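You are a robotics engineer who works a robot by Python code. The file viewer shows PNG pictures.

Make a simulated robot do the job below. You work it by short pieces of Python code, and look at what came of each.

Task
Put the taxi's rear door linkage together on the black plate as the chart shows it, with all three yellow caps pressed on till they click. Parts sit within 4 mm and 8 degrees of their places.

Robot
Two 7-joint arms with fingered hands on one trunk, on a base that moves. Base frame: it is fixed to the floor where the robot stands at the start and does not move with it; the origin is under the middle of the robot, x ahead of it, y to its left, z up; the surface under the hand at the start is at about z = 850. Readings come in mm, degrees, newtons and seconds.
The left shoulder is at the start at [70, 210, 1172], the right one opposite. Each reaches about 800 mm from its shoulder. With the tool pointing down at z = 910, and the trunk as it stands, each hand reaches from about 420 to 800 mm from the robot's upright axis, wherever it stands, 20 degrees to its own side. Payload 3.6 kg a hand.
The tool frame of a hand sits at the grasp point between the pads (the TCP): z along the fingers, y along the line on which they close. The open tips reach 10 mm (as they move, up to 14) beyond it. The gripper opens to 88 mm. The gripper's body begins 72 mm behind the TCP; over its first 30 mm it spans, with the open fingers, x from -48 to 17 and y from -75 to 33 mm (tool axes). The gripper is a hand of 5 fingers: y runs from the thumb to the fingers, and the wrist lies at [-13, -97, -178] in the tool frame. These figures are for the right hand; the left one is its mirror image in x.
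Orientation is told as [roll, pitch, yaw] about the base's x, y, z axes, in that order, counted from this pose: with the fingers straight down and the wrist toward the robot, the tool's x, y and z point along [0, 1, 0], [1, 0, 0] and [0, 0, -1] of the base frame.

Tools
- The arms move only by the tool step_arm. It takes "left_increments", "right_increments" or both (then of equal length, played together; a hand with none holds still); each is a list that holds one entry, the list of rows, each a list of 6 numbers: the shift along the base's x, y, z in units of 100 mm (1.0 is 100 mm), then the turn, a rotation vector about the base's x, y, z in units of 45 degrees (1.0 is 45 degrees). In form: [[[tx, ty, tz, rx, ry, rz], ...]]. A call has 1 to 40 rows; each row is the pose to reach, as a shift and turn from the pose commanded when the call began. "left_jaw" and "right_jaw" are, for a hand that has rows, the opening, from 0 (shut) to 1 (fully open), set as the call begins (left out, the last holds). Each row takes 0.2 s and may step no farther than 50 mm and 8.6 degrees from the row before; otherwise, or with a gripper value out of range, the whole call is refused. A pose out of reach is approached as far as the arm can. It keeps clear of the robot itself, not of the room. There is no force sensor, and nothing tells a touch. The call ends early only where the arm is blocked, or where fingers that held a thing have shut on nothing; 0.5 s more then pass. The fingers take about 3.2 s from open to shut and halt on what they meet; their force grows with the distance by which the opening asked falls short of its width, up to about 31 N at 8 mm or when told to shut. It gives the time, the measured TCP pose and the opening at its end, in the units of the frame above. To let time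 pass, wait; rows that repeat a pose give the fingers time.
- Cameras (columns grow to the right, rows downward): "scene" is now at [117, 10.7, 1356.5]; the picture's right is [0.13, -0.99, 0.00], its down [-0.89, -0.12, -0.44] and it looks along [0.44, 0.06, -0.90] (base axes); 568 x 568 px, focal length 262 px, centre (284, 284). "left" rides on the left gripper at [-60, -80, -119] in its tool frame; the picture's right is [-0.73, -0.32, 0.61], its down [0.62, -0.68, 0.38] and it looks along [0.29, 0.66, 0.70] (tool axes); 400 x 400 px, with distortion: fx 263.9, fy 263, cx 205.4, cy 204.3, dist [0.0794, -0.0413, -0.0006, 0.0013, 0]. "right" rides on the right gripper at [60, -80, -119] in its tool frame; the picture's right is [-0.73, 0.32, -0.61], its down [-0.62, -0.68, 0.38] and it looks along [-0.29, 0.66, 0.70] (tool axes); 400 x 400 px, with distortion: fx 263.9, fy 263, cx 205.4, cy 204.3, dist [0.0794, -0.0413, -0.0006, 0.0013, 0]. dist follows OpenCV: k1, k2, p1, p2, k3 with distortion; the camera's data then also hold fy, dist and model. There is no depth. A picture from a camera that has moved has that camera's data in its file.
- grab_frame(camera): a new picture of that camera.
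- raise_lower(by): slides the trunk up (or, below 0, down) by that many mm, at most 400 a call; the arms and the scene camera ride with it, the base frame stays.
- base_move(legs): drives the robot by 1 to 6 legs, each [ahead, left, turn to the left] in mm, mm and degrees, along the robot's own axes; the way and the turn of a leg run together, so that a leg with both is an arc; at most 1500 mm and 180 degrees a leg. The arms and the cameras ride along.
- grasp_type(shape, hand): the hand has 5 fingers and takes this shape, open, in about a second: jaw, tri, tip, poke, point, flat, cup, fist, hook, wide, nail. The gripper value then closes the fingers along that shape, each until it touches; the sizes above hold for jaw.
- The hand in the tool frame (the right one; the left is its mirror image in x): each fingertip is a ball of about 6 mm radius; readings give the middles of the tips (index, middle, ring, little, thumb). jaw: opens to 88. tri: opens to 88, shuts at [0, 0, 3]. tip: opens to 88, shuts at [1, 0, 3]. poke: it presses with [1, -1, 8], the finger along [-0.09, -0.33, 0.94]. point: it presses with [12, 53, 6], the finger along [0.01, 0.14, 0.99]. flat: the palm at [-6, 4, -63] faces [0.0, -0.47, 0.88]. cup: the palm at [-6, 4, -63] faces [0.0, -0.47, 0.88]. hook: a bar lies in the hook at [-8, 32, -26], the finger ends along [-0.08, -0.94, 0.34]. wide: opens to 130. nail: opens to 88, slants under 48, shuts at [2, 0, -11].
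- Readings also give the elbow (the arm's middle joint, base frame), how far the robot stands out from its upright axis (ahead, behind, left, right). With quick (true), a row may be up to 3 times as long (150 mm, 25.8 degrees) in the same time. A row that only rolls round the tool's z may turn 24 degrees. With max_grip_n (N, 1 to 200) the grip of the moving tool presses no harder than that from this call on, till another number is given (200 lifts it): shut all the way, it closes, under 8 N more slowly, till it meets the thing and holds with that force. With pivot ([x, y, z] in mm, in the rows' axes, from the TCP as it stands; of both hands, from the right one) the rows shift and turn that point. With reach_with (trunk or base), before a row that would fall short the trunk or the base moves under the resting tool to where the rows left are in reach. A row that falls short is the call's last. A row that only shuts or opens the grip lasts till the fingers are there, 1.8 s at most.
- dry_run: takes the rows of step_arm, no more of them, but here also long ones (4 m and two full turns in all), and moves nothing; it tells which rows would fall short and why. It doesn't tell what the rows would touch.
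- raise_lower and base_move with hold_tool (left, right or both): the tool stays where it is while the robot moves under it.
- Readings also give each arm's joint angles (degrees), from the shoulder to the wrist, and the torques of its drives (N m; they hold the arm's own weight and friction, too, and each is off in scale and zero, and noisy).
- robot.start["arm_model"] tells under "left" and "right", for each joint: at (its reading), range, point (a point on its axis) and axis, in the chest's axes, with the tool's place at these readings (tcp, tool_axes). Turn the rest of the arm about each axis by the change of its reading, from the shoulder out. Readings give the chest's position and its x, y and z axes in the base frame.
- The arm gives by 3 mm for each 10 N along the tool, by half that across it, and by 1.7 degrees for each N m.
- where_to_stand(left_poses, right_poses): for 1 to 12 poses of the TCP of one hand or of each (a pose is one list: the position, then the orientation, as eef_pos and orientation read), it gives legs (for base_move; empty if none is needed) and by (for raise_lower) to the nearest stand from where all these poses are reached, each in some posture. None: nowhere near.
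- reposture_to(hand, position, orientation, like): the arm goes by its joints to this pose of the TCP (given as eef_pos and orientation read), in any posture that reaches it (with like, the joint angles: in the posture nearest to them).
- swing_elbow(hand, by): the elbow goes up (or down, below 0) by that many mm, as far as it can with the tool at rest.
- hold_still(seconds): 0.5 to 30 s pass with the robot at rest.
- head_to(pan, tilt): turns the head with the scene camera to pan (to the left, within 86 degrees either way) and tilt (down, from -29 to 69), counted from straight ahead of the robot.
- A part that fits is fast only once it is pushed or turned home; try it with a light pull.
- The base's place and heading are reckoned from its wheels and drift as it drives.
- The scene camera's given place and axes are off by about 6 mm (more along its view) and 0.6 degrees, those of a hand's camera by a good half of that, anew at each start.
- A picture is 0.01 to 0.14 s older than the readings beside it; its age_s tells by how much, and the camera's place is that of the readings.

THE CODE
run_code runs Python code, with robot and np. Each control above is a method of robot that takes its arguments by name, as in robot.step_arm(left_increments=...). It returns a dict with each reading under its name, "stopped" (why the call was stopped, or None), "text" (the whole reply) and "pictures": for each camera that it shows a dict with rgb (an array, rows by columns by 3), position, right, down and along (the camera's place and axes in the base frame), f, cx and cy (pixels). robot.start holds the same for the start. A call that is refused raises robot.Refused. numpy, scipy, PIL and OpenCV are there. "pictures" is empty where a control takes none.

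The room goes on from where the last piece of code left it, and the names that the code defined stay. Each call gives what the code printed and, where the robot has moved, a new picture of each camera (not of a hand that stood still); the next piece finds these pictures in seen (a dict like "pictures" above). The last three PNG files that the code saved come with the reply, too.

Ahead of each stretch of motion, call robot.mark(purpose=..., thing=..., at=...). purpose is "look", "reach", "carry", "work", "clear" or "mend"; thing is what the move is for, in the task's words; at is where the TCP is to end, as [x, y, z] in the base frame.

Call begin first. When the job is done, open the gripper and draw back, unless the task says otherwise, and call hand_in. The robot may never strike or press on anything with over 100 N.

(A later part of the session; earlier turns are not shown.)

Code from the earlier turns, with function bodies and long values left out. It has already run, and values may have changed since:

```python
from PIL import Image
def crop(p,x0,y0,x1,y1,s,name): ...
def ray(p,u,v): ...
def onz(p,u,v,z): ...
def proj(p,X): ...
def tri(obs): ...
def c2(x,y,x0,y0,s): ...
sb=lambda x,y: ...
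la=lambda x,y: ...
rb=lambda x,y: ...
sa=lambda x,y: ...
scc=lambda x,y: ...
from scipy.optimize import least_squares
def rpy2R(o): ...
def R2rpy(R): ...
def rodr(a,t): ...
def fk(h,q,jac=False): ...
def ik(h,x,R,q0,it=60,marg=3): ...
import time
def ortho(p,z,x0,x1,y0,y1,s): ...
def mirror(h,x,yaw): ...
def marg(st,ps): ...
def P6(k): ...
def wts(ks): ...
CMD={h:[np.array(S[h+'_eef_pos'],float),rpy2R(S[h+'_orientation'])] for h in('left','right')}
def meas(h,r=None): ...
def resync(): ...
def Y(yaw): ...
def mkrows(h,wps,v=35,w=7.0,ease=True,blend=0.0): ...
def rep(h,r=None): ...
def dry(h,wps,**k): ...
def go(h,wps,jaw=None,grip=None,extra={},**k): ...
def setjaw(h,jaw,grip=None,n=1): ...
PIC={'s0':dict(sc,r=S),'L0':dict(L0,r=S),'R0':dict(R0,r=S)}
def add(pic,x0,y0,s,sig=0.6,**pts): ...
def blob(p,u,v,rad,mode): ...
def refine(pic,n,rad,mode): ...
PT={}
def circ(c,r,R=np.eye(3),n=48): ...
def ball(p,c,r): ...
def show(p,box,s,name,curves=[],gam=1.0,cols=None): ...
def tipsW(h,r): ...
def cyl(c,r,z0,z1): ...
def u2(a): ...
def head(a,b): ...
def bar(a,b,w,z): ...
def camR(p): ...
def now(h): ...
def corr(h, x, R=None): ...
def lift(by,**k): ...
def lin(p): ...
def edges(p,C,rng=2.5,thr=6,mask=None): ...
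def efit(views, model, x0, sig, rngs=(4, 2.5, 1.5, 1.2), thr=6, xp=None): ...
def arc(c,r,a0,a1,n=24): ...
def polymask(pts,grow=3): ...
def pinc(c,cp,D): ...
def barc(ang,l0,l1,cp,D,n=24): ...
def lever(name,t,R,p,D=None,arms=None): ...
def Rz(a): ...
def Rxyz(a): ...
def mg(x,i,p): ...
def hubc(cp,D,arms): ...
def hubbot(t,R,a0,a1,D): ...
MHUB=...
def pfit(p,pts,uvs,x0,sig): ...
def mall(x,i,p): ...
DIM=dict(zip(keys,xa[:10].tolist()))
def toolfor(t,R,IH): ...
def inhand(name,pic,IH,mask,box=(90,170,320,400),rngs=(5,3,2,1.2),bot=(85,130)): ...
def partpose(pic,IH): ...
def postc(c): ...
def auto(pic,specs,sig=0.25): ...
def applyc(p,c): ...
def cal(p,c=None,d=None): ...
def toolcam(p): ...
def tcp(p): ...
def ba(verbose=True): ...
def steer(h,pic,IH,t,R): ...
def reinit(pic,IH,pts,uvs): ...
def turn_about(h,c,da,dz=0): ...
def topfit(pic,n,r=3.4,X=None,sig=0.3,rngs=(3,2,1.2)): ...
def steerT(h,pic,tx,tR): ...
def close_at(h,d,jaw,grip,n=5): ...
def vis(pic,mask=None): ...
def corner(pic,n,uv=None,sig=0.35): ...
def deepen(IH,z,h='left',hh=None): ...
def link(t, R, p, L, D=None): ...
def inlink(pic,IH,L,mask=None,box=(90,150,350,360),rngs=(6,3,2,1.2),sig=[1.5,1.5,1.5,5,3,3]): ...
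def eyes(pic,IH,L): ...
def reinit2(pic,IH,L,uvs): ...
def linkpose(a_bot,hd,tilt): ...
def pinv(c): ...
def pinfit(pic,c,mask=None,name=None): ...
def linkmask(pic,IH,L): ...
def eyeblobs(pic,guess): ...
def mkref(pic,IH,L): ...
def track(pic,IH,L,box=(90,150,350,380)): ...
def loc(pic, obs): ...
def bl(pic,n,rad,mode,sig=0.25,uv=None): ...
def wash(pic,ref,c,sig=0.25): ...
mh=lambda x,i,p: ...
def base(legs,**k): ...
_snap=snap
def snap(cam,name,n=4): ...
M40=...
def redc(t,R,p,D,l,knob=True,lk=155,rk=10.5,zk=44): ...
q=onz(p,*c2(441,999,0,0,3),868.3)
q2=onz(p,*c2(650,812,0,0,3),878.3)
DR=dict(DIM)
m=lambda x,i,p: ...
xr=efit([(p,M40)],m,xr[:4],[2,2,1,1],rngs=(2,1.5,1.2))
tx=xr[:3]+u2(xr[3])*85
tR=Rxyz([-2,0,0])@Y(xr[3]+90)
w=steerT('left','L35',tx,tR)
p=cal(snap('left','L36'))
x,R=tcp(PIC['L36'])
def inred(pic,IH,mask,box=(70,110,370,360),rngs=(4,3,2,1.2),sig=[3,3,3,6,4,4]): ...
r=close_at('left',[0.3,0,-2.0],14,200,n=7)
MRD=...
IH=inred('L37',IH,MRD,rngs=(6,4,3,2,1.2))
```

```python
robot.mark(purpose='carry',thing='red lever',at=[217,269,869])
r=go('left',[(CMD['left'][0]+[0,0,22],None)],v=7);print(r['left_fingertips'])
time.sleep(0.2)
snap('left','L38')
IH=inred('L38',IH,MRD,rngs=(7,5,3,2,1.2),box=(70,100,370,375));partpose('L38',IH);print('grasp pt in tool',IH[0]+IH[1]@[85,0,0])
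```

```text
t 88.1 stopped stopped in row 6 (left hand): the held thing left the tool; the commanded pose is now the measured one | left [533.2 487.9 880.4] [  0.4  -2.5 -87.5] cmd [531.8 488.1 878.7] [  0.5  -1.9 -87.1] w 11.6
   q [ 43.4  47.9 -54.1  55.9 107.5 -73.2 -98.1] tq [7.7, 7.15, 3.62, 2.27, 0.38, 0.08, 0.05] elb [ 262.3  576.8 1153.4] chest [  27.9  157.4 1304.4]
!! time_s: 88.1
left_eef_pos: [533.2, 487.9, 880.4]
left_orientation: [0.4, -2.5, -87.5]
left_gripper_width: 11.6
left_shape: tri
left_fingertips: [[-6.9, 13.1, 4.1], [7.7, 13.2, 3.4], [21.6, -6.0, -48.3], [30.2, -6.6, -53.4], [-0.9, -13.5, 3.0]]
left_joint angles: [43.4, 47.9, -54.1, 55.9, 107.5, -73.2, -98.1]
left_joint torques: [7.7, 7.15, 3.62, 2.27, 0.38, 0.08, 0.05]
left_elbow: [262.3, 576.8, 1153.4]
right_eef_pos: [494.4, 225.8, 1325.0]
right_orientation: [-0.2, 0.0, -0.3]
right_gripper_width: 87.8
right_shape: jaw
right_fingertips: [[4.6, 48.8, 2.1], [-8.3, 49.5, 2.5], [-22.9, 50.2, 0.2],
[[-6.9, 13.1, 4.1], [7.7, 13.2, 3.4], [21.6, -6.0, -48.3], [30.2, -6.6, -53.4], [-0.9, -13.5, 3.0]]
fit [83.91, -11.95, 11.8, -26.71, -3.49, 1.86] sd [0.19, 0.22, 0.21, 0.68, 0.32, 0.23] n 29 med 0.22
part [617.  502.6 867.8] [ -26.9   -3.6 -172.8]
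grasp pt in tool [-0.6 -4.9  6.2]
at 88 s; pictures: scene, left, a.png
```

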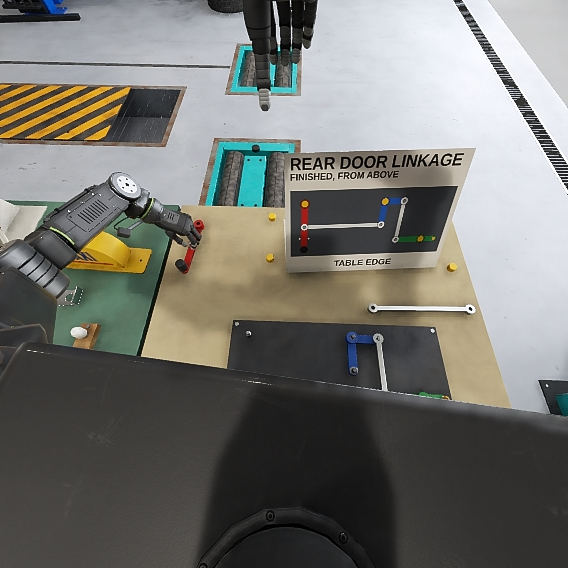

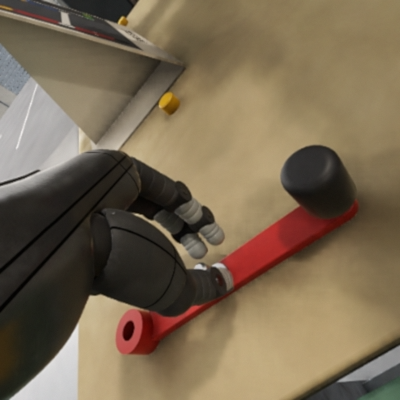

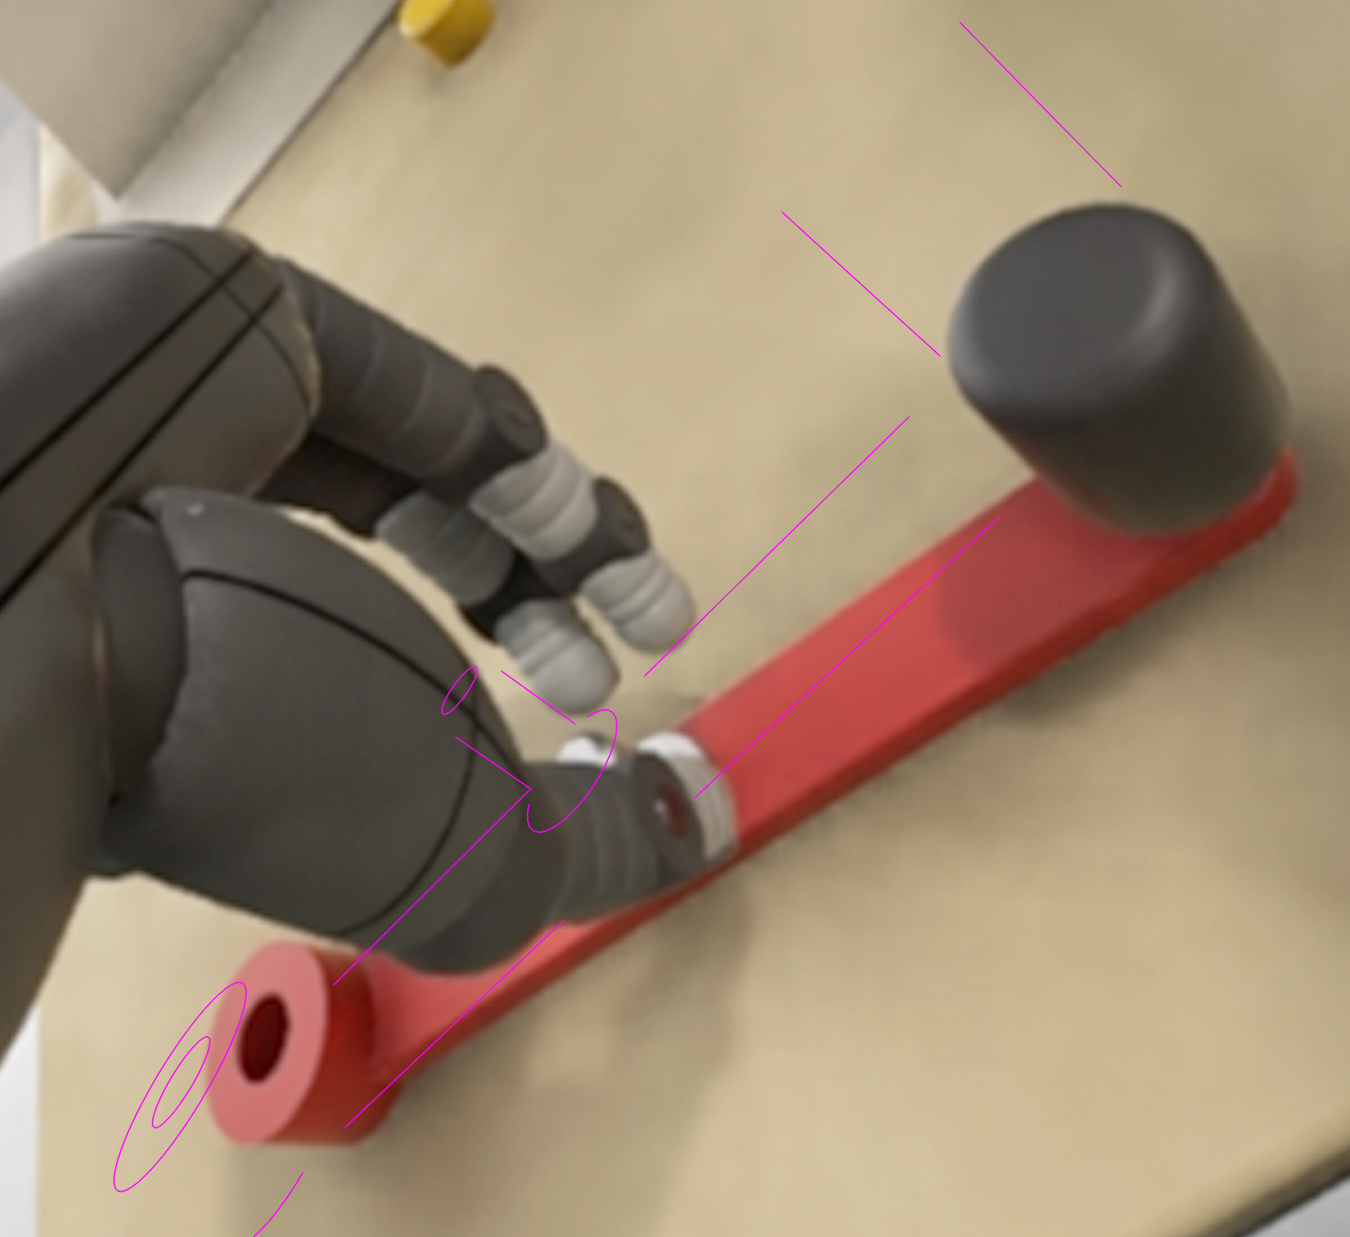

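```python
CMD['left']=list(tcp(PIC['L38']))
p=cal(PIC['L38']);q=onz(p,*c2(264,1037,70,100,4.5),868);print(q)
m=lambda x,i,p:redc(x[:3],Rz(x[3]),p,DR,74.9,rk=12.1)
xr=efit([(p,MRD)],m,np.r_[q[:2],850.8,-176],[2,2,1,3],rngs=(6,4,2,1.5,1.2))
show(p,(100,130,370,370),4,'b.png',m(xr,0,p),0.8)
OFF=np.array([-1.5,-1.8,0])
c3=PT['cap3']+OFF
robot.mark(purpose='mend',thing='red lever',at=[534,487,915])
r=go('left',[([534,487,912],None)],v=20,jaw=40)
robot.mark(purpose='reach',thing='yellow cap',at=[float(c3[0]),float(c3[1]),861])
wp=[([c3[0]-8,c3[1]+14,912],-37),([c3[0],c3[1],886],-35)]
dry('left',wp+[([c3[0],c3[1],861],-35)],v=40,blend=0.8)
r=go('left',wp,v=40,blend=0.8)
time.sleep(0.5)
p=cal(snap('left','L39'));print(tcp(PIC['L39'])[0],r['left_fingertips'])
show(p,(170,200,290,330),9,'a.png',cyl(c3,10.5,850.4,864.4),0.8)
```

```text
[619.4 487.5 868. ]
fit [620.75, 486.92, 849.84, -178.31] sd [0.05, 0.05, 0.06, 0.05] n 131 med 0.18
t 89.5 stopped None | left [532.8 489.1 911.6] [  0.4  -2.4 -87.5] cmd [534. 487. 912.] [  0.4  -2.5 -87.4] w 38.4
   q [ 46.4  52.3 -57.4  62.3 110.3 -73.  -93.9] tq [7.63, 7.08, 4.13, 2.33, 0.38, 0.0, 0.06] elb [ 254.2  592.2 1176.4] chest [  27.9  157.3 1304.5]
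11 rows: every row is in reach
left fingertips at the last pose, as now bent (base frame): [[695.0, 256.0, 858.0], [703.0, 268.0, 859.0], [685.0, 297.0, 909.0], [689.0, 305.0, 914.0], [657.0, 292.0, 859.0]]
t 92.2 stopped None | left [679.3 276.4 886.2] [  0.    0.1 -35.1] cmd [678.5 275.5 886. ] [  0.   0. -35.] w 38.4
   q [ 56.7  22.  -70.7  52.4  68.  -39.1  -9.7] tq [10.13, 1.74, 3.48, 2.67, -0.07, 0.53, 0.04] elb [ 347.8  452.8 1149.3] chest [  28.5  156.2 1303.8]
[678.2 277.  885.2] [[-7.6, 26.4, 3.4], [7.6, 26.1, 2.9], [21.1, -6.5, -46.9], [29.7, -7.3, -51.6], [0.3, -26.3, 2.3]]
at 92 s; pictures: scene, left, b.png, a.png
```

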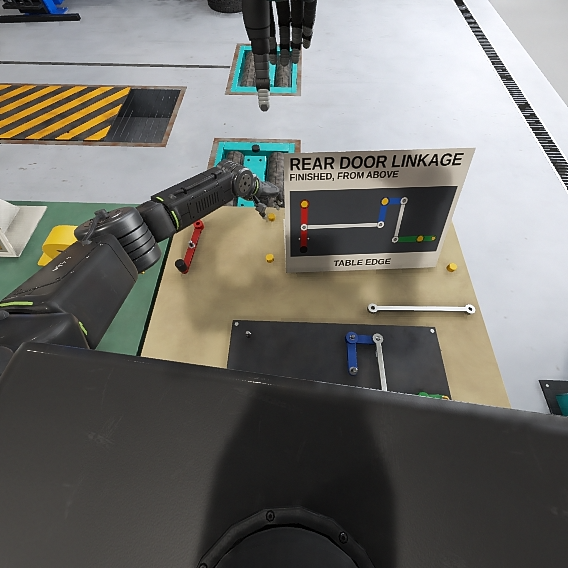

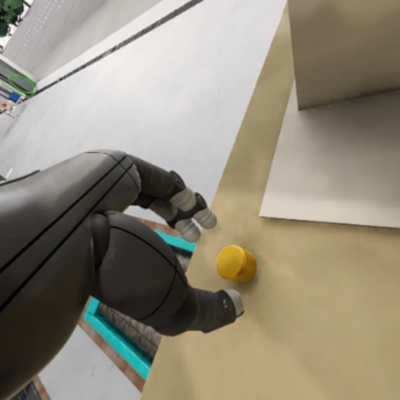

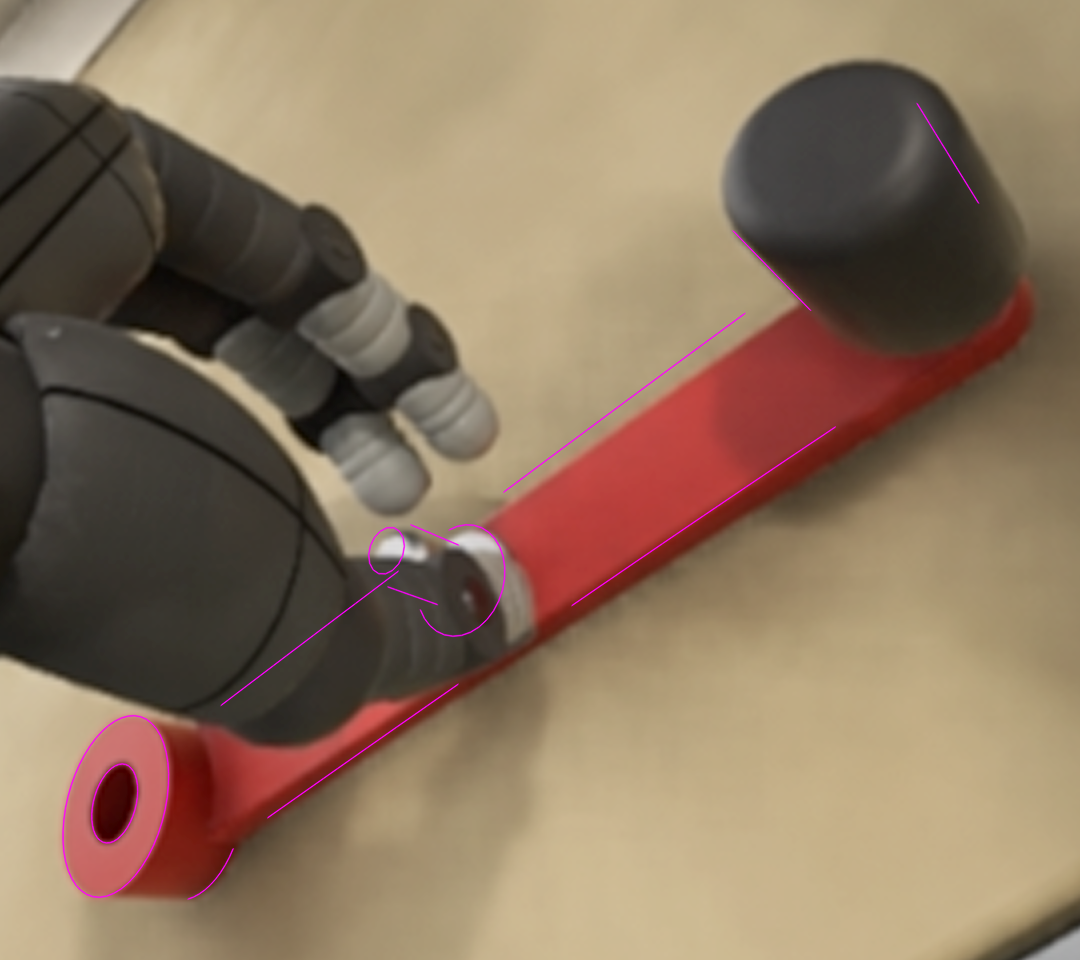

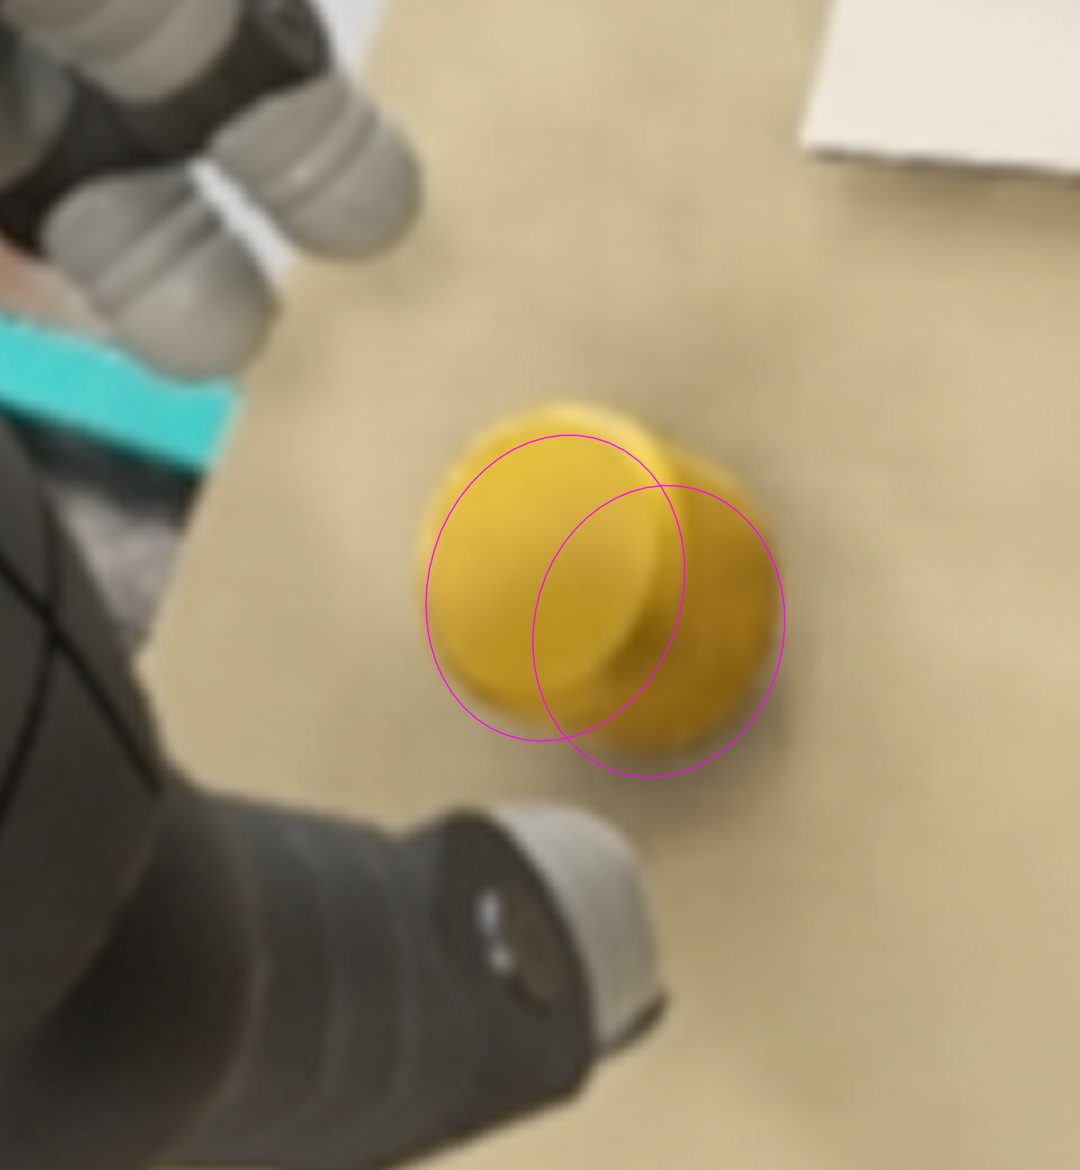

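```python
CD=dict(r=11.0,h=14.0,b=1.5)
def capc(t,R,p,D=None):
    # origin: centre of the underside; silhouette of a cylinder with a rounded top edge
    D=D or CD;cp=R.T@(p['position']-t);a=head([0,0],cp);dd=np.hypot(*cp[:2]);be=np.degrees(np.arccos(D['r']/dd));b=D['b']
    C=[arc([0,0,0.2],D['r'],a-be+4,a+be-4,24)]
    for k in(1,-1): n=u2(a+k*be)*D['r'];C.append(np.linspace(n+[0,0,1.5],n+[0,0,D['h']-2.5],8))
    P=[]
    for an in np.linspace(a+be+4,a+360-be-4,32):
        e=u2(an);c=e*(D['r']-b)+[0,0,D['h']-b];v=cp-c;ph=np.arctan2(-(v@e),v[2]);P.append(c+b*(np.cos(ph)*e+np.sin(ph)*np.array([0,0,1.])))
    C.append(np.array(P))
    return [c@R.T+t for c in C]
def yel(p):
    q=dict(p);q.pop('_sp',None);im=p['rgb'].astype(float);y=np.clip((im[...,0]-im[...,2])/(im[...,0]+im[...,2]+25),0,1)*255;q['rgb']=np.stack([y]*3,-1);return q
p=cal(PIC['L39']);py=yel(p)
m=lambda x,i,p:capc(x[:3],np.eye(3),p,dict(CD,r=x[3],h=x[4]))
xc=efit([(py,M40)],m,np.r_[c3[:2]+[1,-1.5],850.4,11,14],[3,3,0.05,.5,.5]);show(p,(200,230,270,300),12,'b.png',m(xc,0,p),0.8)
CD.update(r=float(xc[3]),h=float(xc[4]))
tx=np.r_[xc[:2],861.0]-Y(-35)@[0,-0.5,0]
r=go('left',[steerT('left','L39',tx,-35)],v=9)
time.sleep(0.3)
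p=cal(snap('left','L40'));x,R=tcp(PIC['L40'])
m=lambda x,i,p:capc(x[:3],np.eye(3),p)
xc=efit([(yel(p),M40)],m,xc[:3],[3,3,1]);print(x,R.T@(xc-x));show(p,(165,200,255,330),9,'a.png',m(xc,0,p),0.8)
```

```text
fit [679.4, 274.26, 850.4, 10.39, 15.23] sd [0.12, 0.04, 0.05, 0.07, 0.27] n 67 med 0.15
t 94.2 stopped None | left [680.7 272.2 863.5] [  0.    0.1 -35.2] cmd [680.1 272.4 861.8] [  0.1  -0.2 -34.9] w 38.4
   q [ 55.3  18.7 -70.   46.1  69.7 -36.5 -14.4] tq [10.52, 2.07, 3.04, 3.15, -0.03, 0.39, 0.02] elb [ 350.5  435.3 1143.1] chest [  28.5  156.1 1303.8]
fit [679.37, 274.45, 849.28] sd [0.26, 0.05, 0.31] n 65 med 0.21
[678.8 274.  862. ] [ 0.7  0.2 12.7]
at 94 s; pictures: scene, left, b.png, a.png
```

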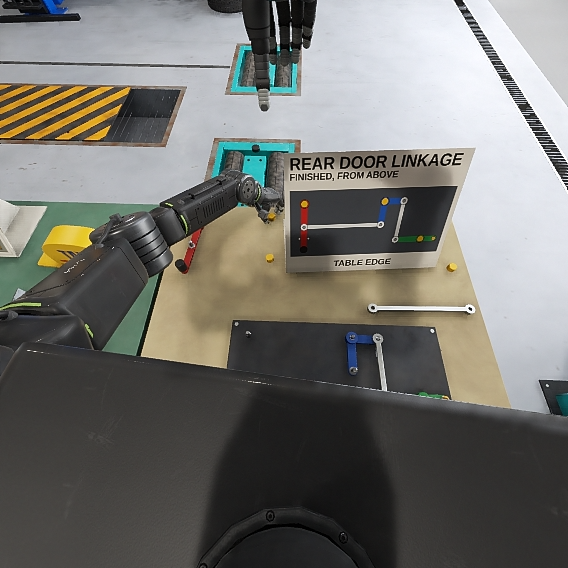

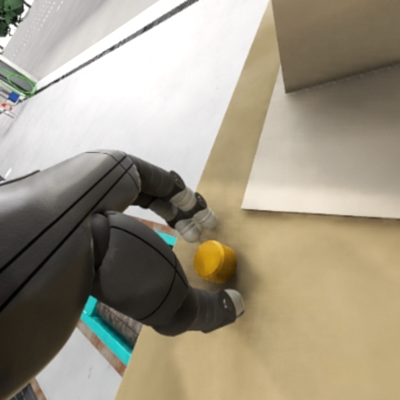

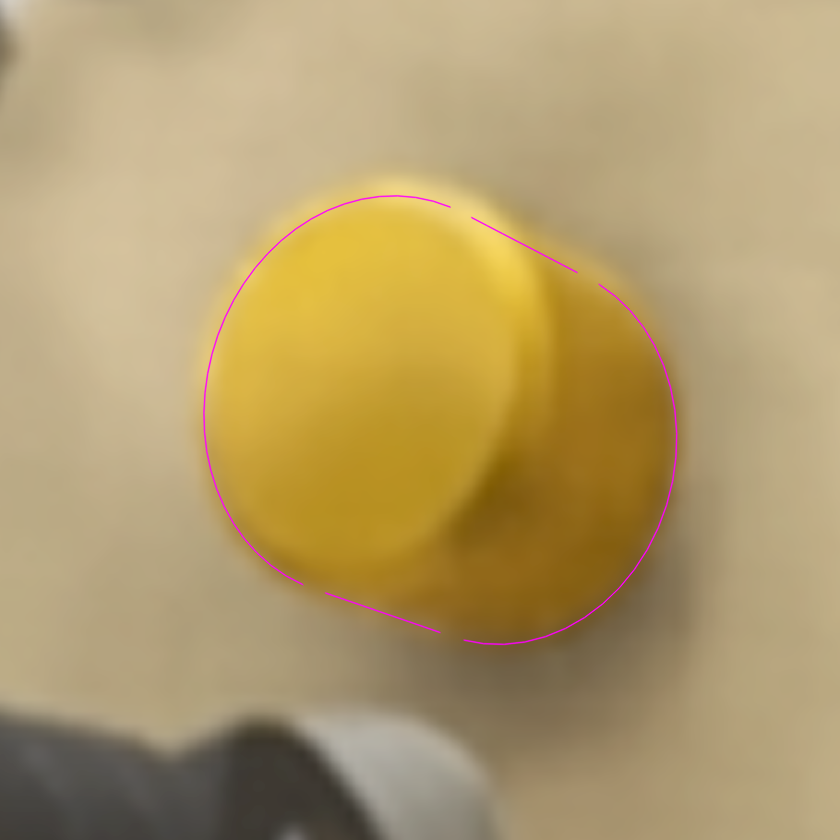

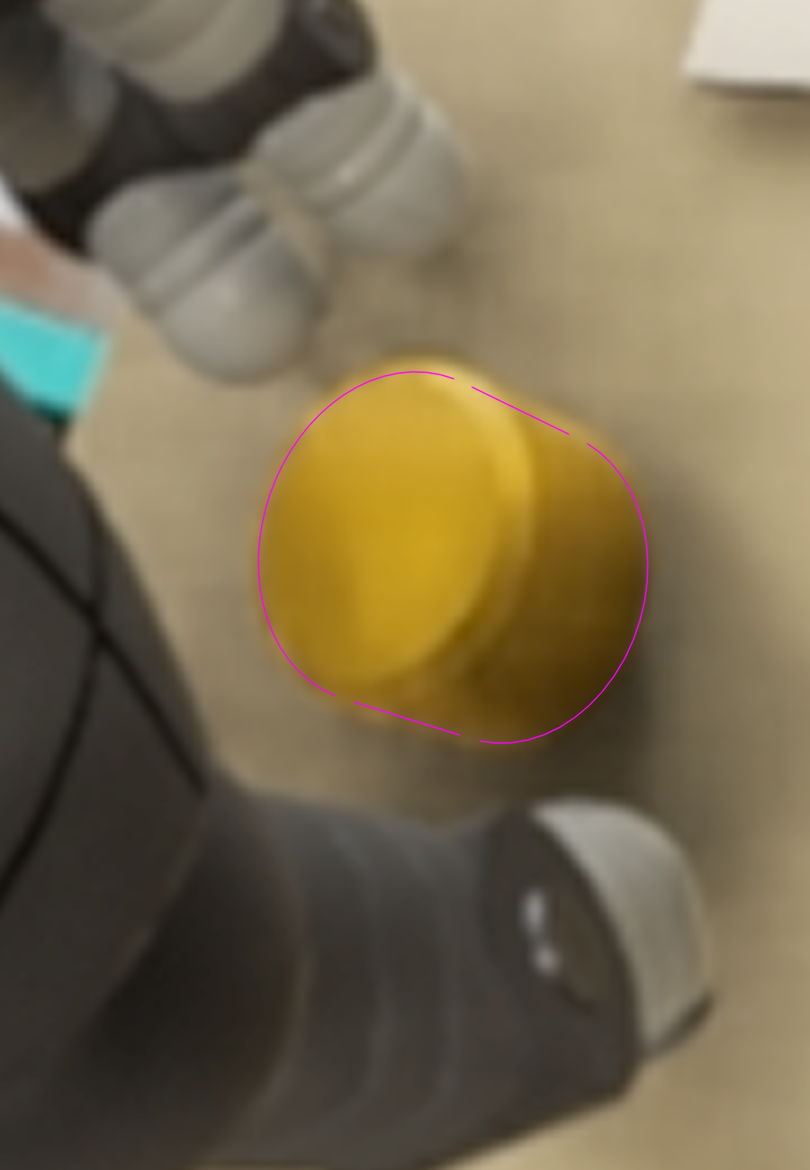

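```python
m=lambda x,i,p:capc(x[:3] if i==0 else x[5:8],np.eye(3),p,dict(CD,r=x[3],h=x[4]))
xx=efit([(cal(PIC['L39']),M40),(cal(PIC['L40']),M40)],m,np.r_[679.4,274.2,850.4,11,14,679,274.4,850.2],[3,3,0.05,.5,.5,3,3,1],rngs=(2,1.5,1.2));CD.update(r=float(xx[3]),h=float(xx[4]))
print(R.T@(xx[5:8]-x))
r=close_at('left',[0.3,0,-1.6],0,15,n=8)
robot.mark(purpose='carry',thing='yellow cap',at=[325,27,889])
snap('left','L41')
r=go('left',[(CMD['left'][0]+[-4,14,45],None)],v=16);print(r['left_fingertips'])
time.sleep(0.2)
snap('left','L42')
Image.fromarray(np.hstack([show(PIC[k],(165,205,250,310),8,None,[],0.7) for k in('L41','L42')])).save('a.png')
```

```text
fit [679.75, 274.14, 850.4, 10.85, 14.33, 678.63, 274.29, 850.75] sd [0.1, 0.06, 0.05, 0.06, 0.18, 0.39, 0.05, 0.48] n 137 med 0.25
[ 0.1 -0.3 11.2]
t 96.3 stopped None | left [678.8 272.7 862.6] [  0.    0.1 -35.2] cmd [680.4 272.4 860.2] [  0.1  -0.2 -34.9] w 12.3
   q [ 55.2  18.5 -70.   45.7  69.8 -36.3 -14.6] tq [10.52, 1.64, 3.36, 3.1, 0.02, 0.5, 0.0] elb [ 346.5  436.8 1144.8] chest [  28.5  156.2 1303.8]
[[-7.5, 9.9, 3.4], [7.6, 13.2, 3.0], [20.9, -6.0, -51.7], [30.9, -6.5, -57.1], [0.2, -14.6, 2.0]]
t 97.8 stopped None | left [676.2 287.5 906.8] [  0.2   0.2 -35.1] cmd [676.4 286.4 905.2] [  0.1  -0.2 -34.9] w 12.6
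   q [ 58.3  26.  -71.9  58.2  68.1 -40.9  -6.7] tq [10.64, 2.61, 3.92, 3.1, 0.07, 0.43, -0.05] elb [ 347.2  476.1 1160.2] chest [  28.5  156.3 1304. ]
[[-8.7, 11.0, 3.3], [7.6, 13.2, 3.0], [20.9, -5.0, -55.4], [30.8, -5.0, -59.0], [0.2, -14.6, 2.0]]
at 98 s; pictures: scene, left, a.png
```

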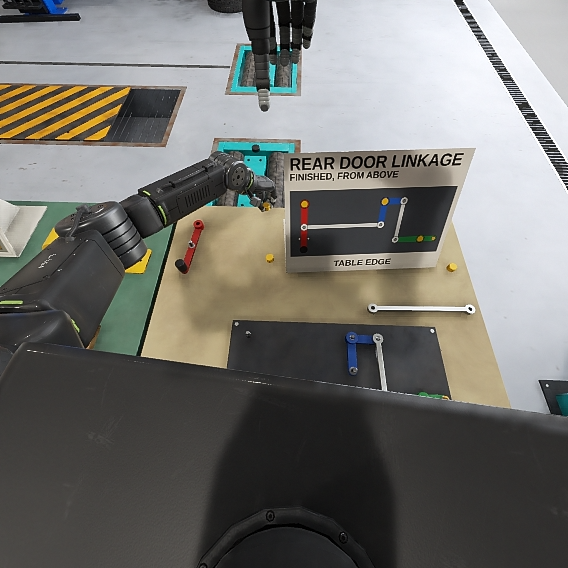

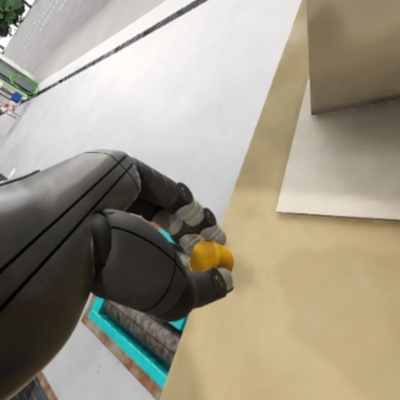

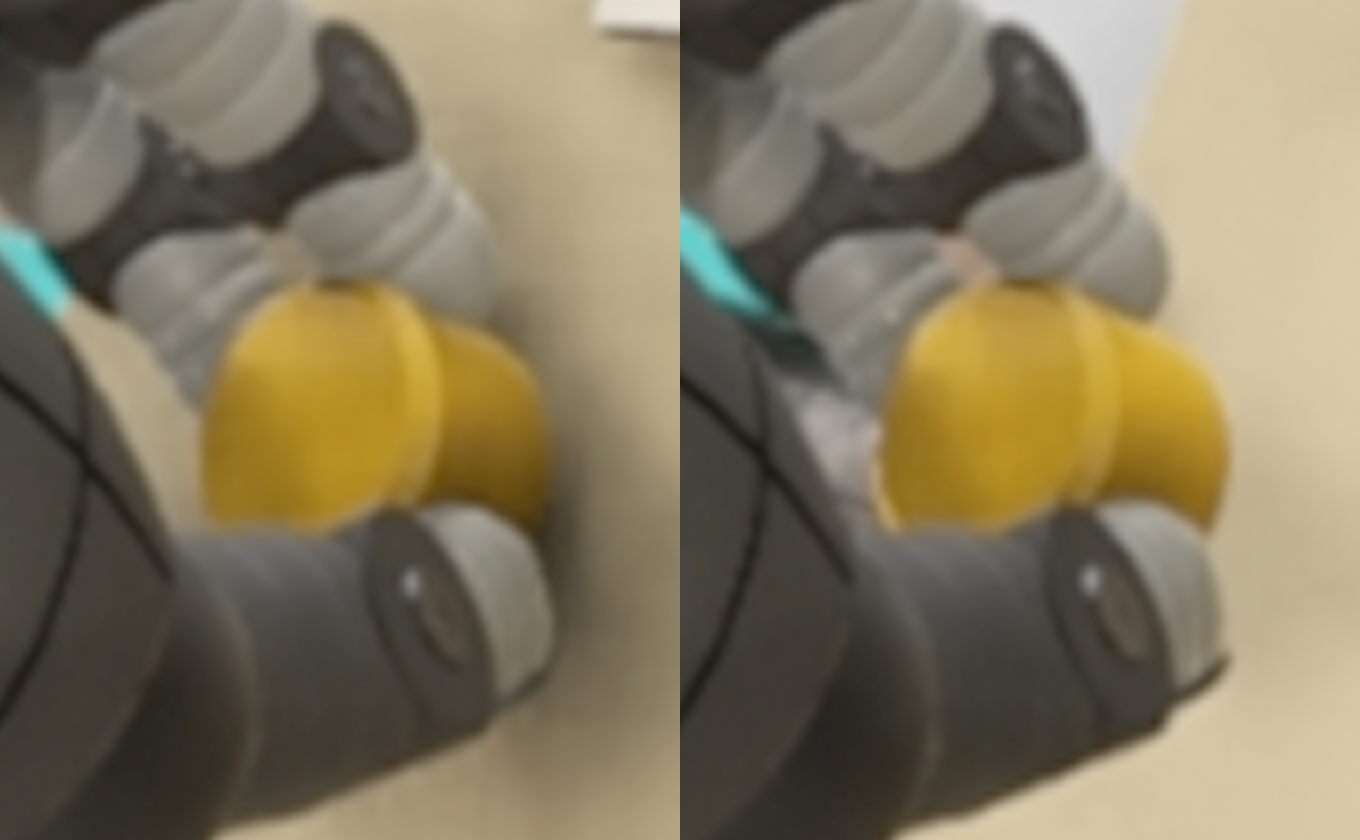

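```python
pB_=PT['postB']+OFF
wp=[([600,335,925],-38),([440,300,935],-52),([345,110,935],-68),([pB_[0],pB_[1],925],-72)]
dry('left',wp+[([pB_[0],pB_[1],885],-72)],v=45,blend=1.5)
r=go('left',wp,v=45,blend=1.5);print(r['left_fingertips'])
time.sleep(0.5)
p=cal(snap('left','L43'));vis('L43')
MCP=polymask([(0,183),(40,170),(88,150),(125,152),(178,178),(200,200),(170,235),(180,255),(187,270),(207,271),(212,266),(228,267),(235,280),(235,292),(203,310),(186,320),(165,321),(92,297),(60,352),(0,400)],1)
def incap(pic,IH,mask=None,sig=[2,2,0.4,4,4,0.01],box=(165,205,285,320),extra=[]):
    q=toolcam(PIC[pic])
    def m(x,i,p):
        R=IH[1]@Rxyz(x[3:]);cp=R.T@(p['position']-x[:3]);a=head([0,0],cp)
        return capc(x[:3],R,p)
    x=efit([(q,MCP if mask is None else mask)],m,np.r_[IH[0],0,0,0],sig,rngs=(4,2.5,1.5,1.2))
    xs,Rs=tcp(PIC[pic])
    show(q,box,9,'a.png',m(x,0,q)+[(c-xs)@Rs for c in extra],0.7)
    return [x[:3],IH[1]@Rxyz(x[3:])]
x,R=tcp(PIC['L41']);IH=[np.array([0,-0.5,10.8]),R.T];print(x)
IH=incap('L41',IH,sig=[2,2,1,0.5,0.5,.01]);IH=incap('L42',IH)
IH=incap('L43',IH,extra=[circ(pB_,3.4),circ(pB_-[0,0,9.6],14)]);partpose('L43',IH)
```

```text
16 rows: every row is in reach
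left fingertips at the last pose, as now bent (base frame): [[321.0, 15.0, 883.0], [337.0, 18.0, 883.0], [343.0, 39.0, 941.0], [353.0, 42.0, 945.0], [321.0, 42.0, 884.0]]
t 102.0 stopped None | left [324.4  27.6 927.4] [  0.1  -0.1 -72.3] cmd [325.3  26.9 925. ] [  0.   0. -72.] w 12.2
   q [ 40.7  14.9 -84.9 113.8  29.  -65.1  22.1] tq [5.58, -1.49, 3.45, 5.04, -0.23, 0.56, -0.02] elb [ 296.2  415.9 1078.2] chest [  28.6  154.9 1304.1]
[[-6.9, 10.5, 2.9], [7.6, 13.2, 3.0], [21.1, -4.3, -54.9], [30.8, -5.0, -59.0], [1.4, -14.0, 2.3]]
plFR (np.float64(186.8), np.float64(129.4)); postB (np.float64(239.4), np.float64(275.0)); boltFR (np.float64(192.5), np.float64(128.0)); l2b (np.float64(153.5), np.float64(106.3)); postC (np.float64(340.1), np.float64(32.9)); pinBL (np.float64(359.4), np.float64(228.8)); pinBS (np.float64(224.1), np.float64(201.9)); 
[678.1 272.7 861.2]
fit [-4.08, -8.27, -0.22, -0.15, -0.18, -0.0] sd [0.34, 0.54, 0.8, 0.5, 0.54, 0.01] n 32 med 0.46
fit [-2.41, -6.44, -0.09, 2.87, -0.57, -0.0] sd [0.26, 0.45, 0.43, 0.86, 2.91, 0.01] n 28 med 0.16
fit [-3.32, -7.51, 0.19, -6.51, 15.11, 0.0] sd [0.31, 0.43, 0.53, 1.5, 1.06, 0.01] n 38 med 0.29
part [317.6  34.2 925. ] [ -3.7  14.1 -36.3]
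at 102 s; pictures: scene, left, a.png
```

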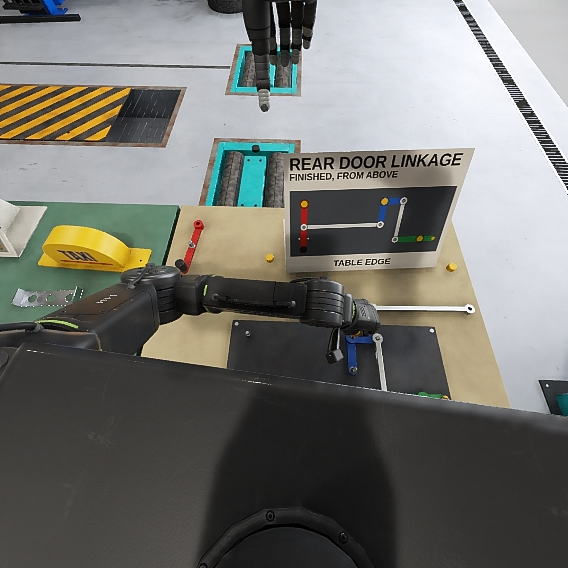

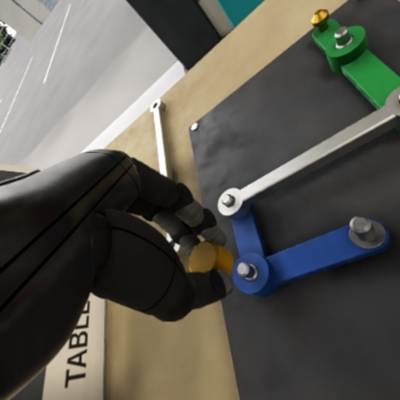

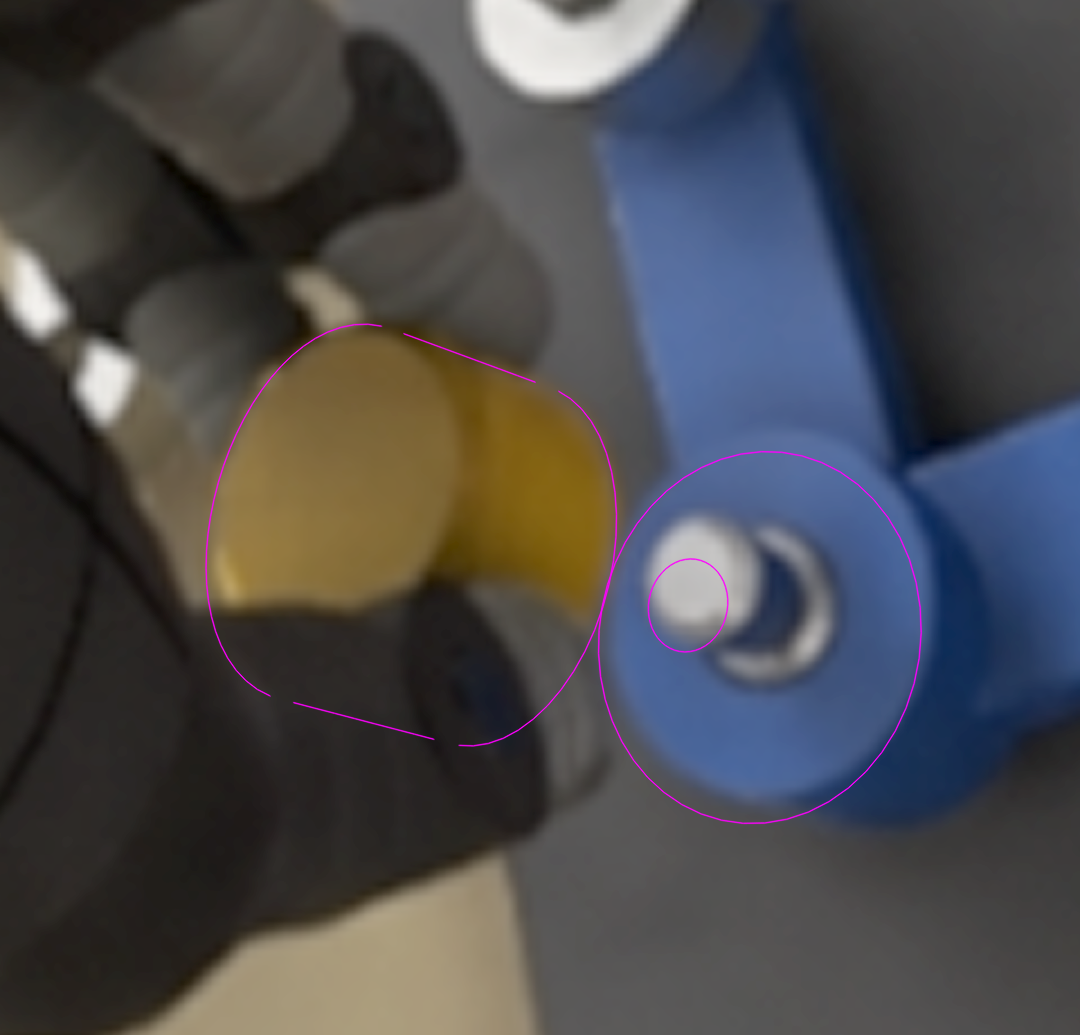

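```python
def efit(views,model,x0,sig,rngs=(4,2.5,1.5,1.2),thr=6,xp=None):
    x=np.array(x0,float);xp=x.copy() if xp is None else np.array(xp,float);sig=np.array(sig,float)
    for rg in rngs:
        E=[[edges(p,C,rg,thr,m) for C in model(x,i,p)] for i,(p,m) in enumerate(views)]
        def res(x):
            r=[]
            for i,(p,m) in enumerate(views):
                for C,(e,n,ok) in zip(model(x,i,p),E[i]): r.append((((proj(p,C)-e)*n).sum(1))[ok])
            return np.concatenate(r)
        c=0.5 if rg<2 else rg/2.5
        def f(x):
            r=res(x);return np.r_[np.sign(r)*c*np.sqrt(np.log1p((r/c)**2))/0.5,(x-xp)/sig]
        o=least_squares(f,x,diff_step=None,x_scale=1.0);x=o.x
    r=res(x);sd=np.sqrt(np.diag(np.linalg.pinv(o.jac.T@o.jac)))
    print('fit',np.round(x,2).tolist(),'sd',np.round(sd,2).tolist(),'n',len(r),'med %.2f'%np.median(abs(r)))
    return x
_capc=capc
def capc(t,R,p,D=None):
    D=D or CD;cp=R.T@(p['position']-t);a=head([0,0],cp)
    return _capc(t,R,p,D)+[arc([0,0,D['h']],D.get('rf',9.2),a-70,a+70,16)@R.T+t]
m=lambda x,i,p:capc(x[:3] if i==0 else np.r_[x[5:7],850.6],np.eye(3),p,dict(CD,r=x[3],h=x[4],rf=x[7]))
xx=efit([(cal(PIC['L39']),M40),(cal(PIC['L40']),M40)],m,np.r_[679.7,274.2,850.4,10.9,14.3,678.7,274.3,9.2],[3,3,0.05,.3,.3,3,3,.5],rngs=(2,1.5,1.2));CD.update(r=float(xx[3]),h=float(xx[4]),rf=float(xx[7]))
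x,R=tcp(PIC['L41']);IH0=[np.array([0.5,-0.8,10.8]),R.T]
IH=incap('L41',IH0,sig=[2,2,.2,0.5,0.5,.01]);IH=incap('L42',IH,sig=[2,2,.2,3,3,.01])
def hubfit(pic,c,mask=None,z=877.9):
    p=cal(PIC[pic]);m=lambda x,i,p:[circ(np.r_[x,z],14,n=60)]
    return efit([(p,mask)],m,c[:2],[3,3])
def postloc(pic,name,c):
    pass
p=cal(PIC['L43'])
obs=bl('L43','boltFR',7,'b')+[(PT['postB'],)+c2(694,577,165,205,9)+(0.3,)]+bl('L43','l2b',5,'d',0.5)
xh=hubfit('L43',PT['postC']+OFF);obs+=[(np.r_[209.9,-127.8,877.9],)+tuple(proj(p,np.r_[xh,877.9])[0])+(0.6,)]
loc('L43',obs)
xh=hubfit('L43',PT['postB'],MHUB);HB=np.r_[xh,877.9]
IH=incap('L43',IH,sig=[2,2,.2,3,3,.01],extra=[circ(PT['postB'],3.4),circ(HB,14)]);partpose('L43',IH)
BL2,im=pinfit('L43',np.array([251,23,887.1]),name='b.png')
```

```text
fit [679.73, 274.12, 850.4, 10.85, 14.41, 678.74, 274.31, 9.08] sd [0.11, 0.06, 0.05, 0.05, 0.18, 0.12, 0.05, 0.08] n 168 med 0.22
fit [1.82, 1.35, 10.74, -0.2, 0.28, -0.0] sd [0.13, 0.19, 0.19, 0.44, 0.43, 0.01] n 49 med 0.25
fit [2.47, 1.76, 10.75, 1.45, -7.78, 0.0] sd [0.15, 0.26, 0.19, 1.19, 0.93, 0.01] n 46 med 0.18
fit [208.85, -129.68] sd [0.08, 0.12] n 52 med 0.18
D [-1.87, 3.46, -2.42, 0.02, 0.05, 0.07] res [[0.2, -0.0], [-0.1, 0.2], [-0.1, -0.2], [-0.3, -0.4]]
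fit [326.21, 28.96] sd [0.09, 0.08] n 47 med 0.09
fit [2.53, 1.19, 10.69, -1.29, 7.26, 0.0] sd [0.17, 0.24, 0.2, 0.92, 0.82, 0.01] n 48 med 0.29
part [327.4  31.8 915.9] [  0.   -0.4 -37. ]
fit [251.29, 23.36, 9.03] sd [0.06, 0.11, 0.07] n 50 med 0.34
at 102 s; pictures: a.png, b.png
```

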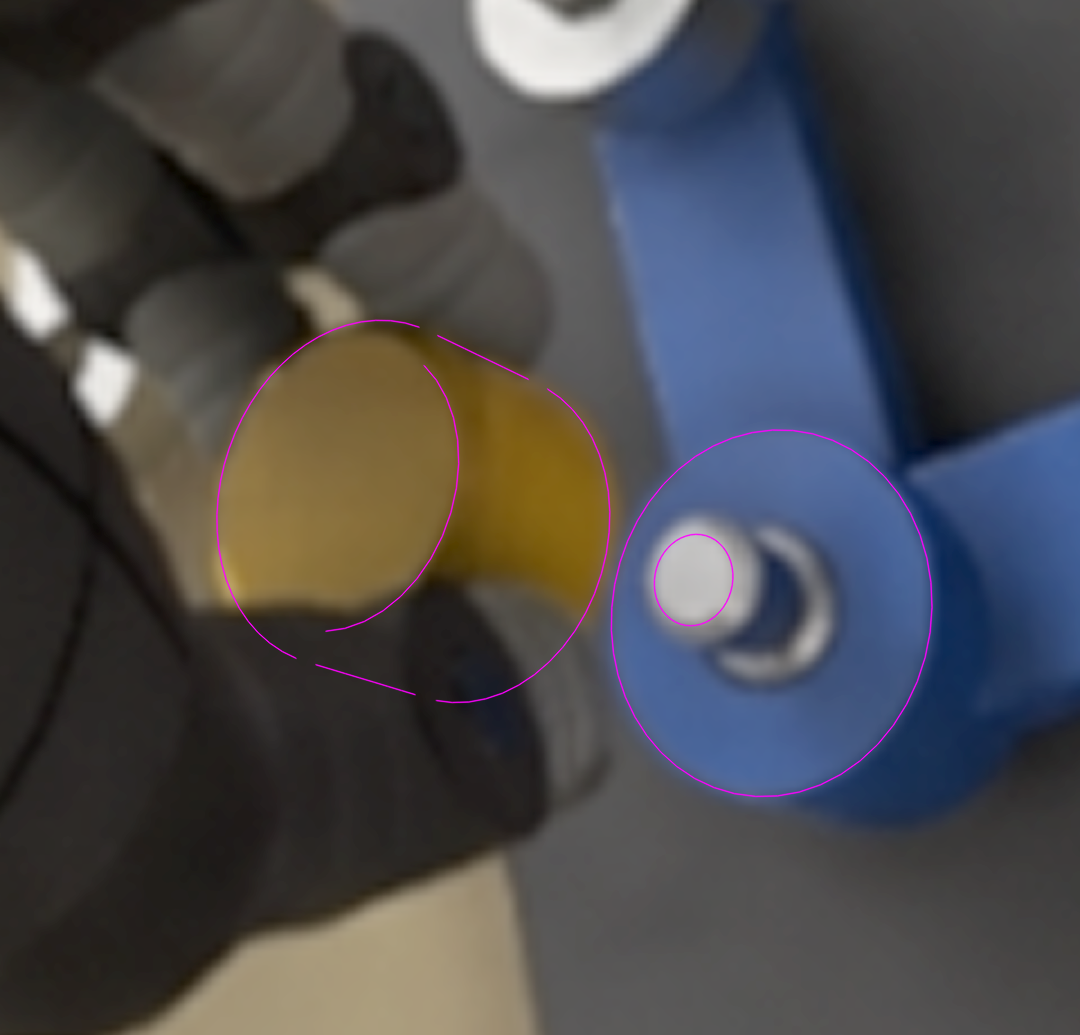

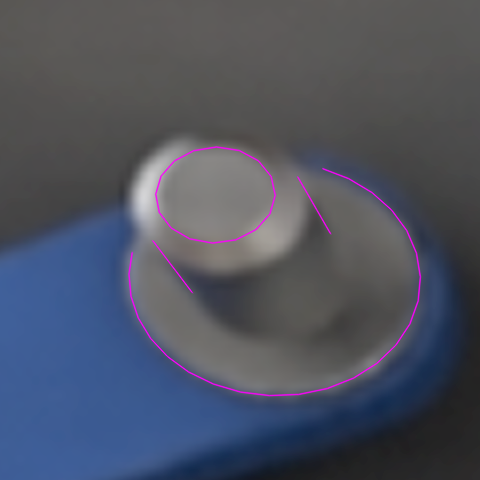

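```python
OFFW=np.array([2.5,3.0,0.]);OSIG=np.array([2.,2.,0.6])
def loc(pic,obs):
    P=np.array([o[0] for o in obs]);U=np.array([o[1:3] for o in obs]);sg=np.array([o[3] for o in obs])[:,None];Rc=camR(PIC[pic])
    def f(d):
        r=((proj(cal(PIC[pic],None,d),P)-U)/sg).ravel();return np.r_[np.sign(r)*2*np.sqrt(np.log1p((r/2)**2)),(Rc@d[:3]-OFFW)/OSIG,d[3:]/0.15]
    o=least_squares(f,PIC[pic].get('D',np.zeros(6)));PIC[pic]['D']=o.x;print('shift',(Rc@o.x[:3]).round(2).tolist(),'rot',o.x[3:].round(2).tolist(),'res',(proj(cal(PIC[pic]),P)-U).round(1).tolist());return Rc@o.x[:3]
def snap(cam,name,n=4):
    p=_snap(cam,name,n);p['D']=np.r_[camR(p).T@OFFW,0,0,0];return p
sh=loc('L43',obs);OFFW[:2]=sh[:2];OSIG=np.array([.9,.9,.6])
HB=np.r_[hubfit('L43',PT['postB'],MHUB),877.9];BL2,im=pinfit('L43',BL2)
t,R=partpose('L43',IH)
def capyaw(R): return Rz(np.degrees(np.arctan2(R[1,0],R[0,0])))
r=go('left',[steer('left','L43',IH,PT['postB']+[0,0,3.5],R)],v=8);print(r['left_fingertips'])
time.sleep(0.3)
def locB(k):
    p=cal(snap('left',k))
    obs=bl(k,'boltFR',7,'b')+bl(k,'l2b',5,'d',0.5);c,_=pinfit(k,BL2);obs+=wash(k,BL2,c,0.3)
    xh=hubfit(k,HB,MCP|polymask([(186,236),(222,222),(237,255),(237,295),(186,280)],2));obs+=[(HB,)+tuple(proj(p,np.r_[xh,877.9])[0])+(0.5,)]
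    loc(k,obs)
locB('L44')
IH=incap('L44',IH,sig=[2,2,.1,2,2,.01],extra=[circ(PT['postB'],3.4),circ(HB,14)]);t,R=partpose('L44',IH);print(t-PT['postB'])
```

```text
shift [2.21, 4.32, 0.67] rot [0.17, 0.06, 0.04] res [[0.2, -0.0], [-0.2, 0.1], [-0.1, -0.1], [-0.1, -0.8]]
fit [326.28, 28.96] sd [0.09, 0.07] n 47 med 0.08
fit [251.61, 23.51, 8.99] sd [0.06, 0.1, 0.07] n 50 med 0.29
part [327.8  31.6 915.2] [ -0.1  -0.5 -37. ]
t 103.6 stopped None | left [324.   25.7 902.7] [  0.2  -0.1 -72.3] cmd [324.3  24.  900.8] [  0.   0. -72.] w 12.0
   q [ 38.8  14.7 -86.  110.   27.2 -61.6  21. ] tq [5.52, -1.59, 3.23, 5.14, -0.24, 0.53, -0.03] elb [ 286.2  415.2 1068.7] chest [  28.6  154.8 1304.1]
[[-8.1, 10.4, 3.3], [7.6, 13.2, 3.0], [21.1, -4.3, -54.9], [30.8, -5.0, -59.0], [1.4, -14.0, 2.3]]
fit [252.0, 23.64, 9.11] sd [0.05, 0.08, 0.06] n 53 med 0.22
fit [327.1, 29.4] sd [0.1, 0.14] n 21 med 0.07
shift [2.05, 3.88, -0.41] rot [0.05, 0.1, 0.08] res [[0.2, -0.0], [-0.3, 0.1], [-0.1, 0.1], [0.1, -0.2]]
fit [2.31, 1.05, 10.69, 1.06, 1.09, -0.0] sd [0.12, 0.17, 0.1, 0.78, 0.76, 0.01] n 51 med 0.16
part [327.8  29.5 891.4] [  1.    0.7 -37.1]
[1.  0.8 3.9]
at 104 s; pictures: scene, left, a.png
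```

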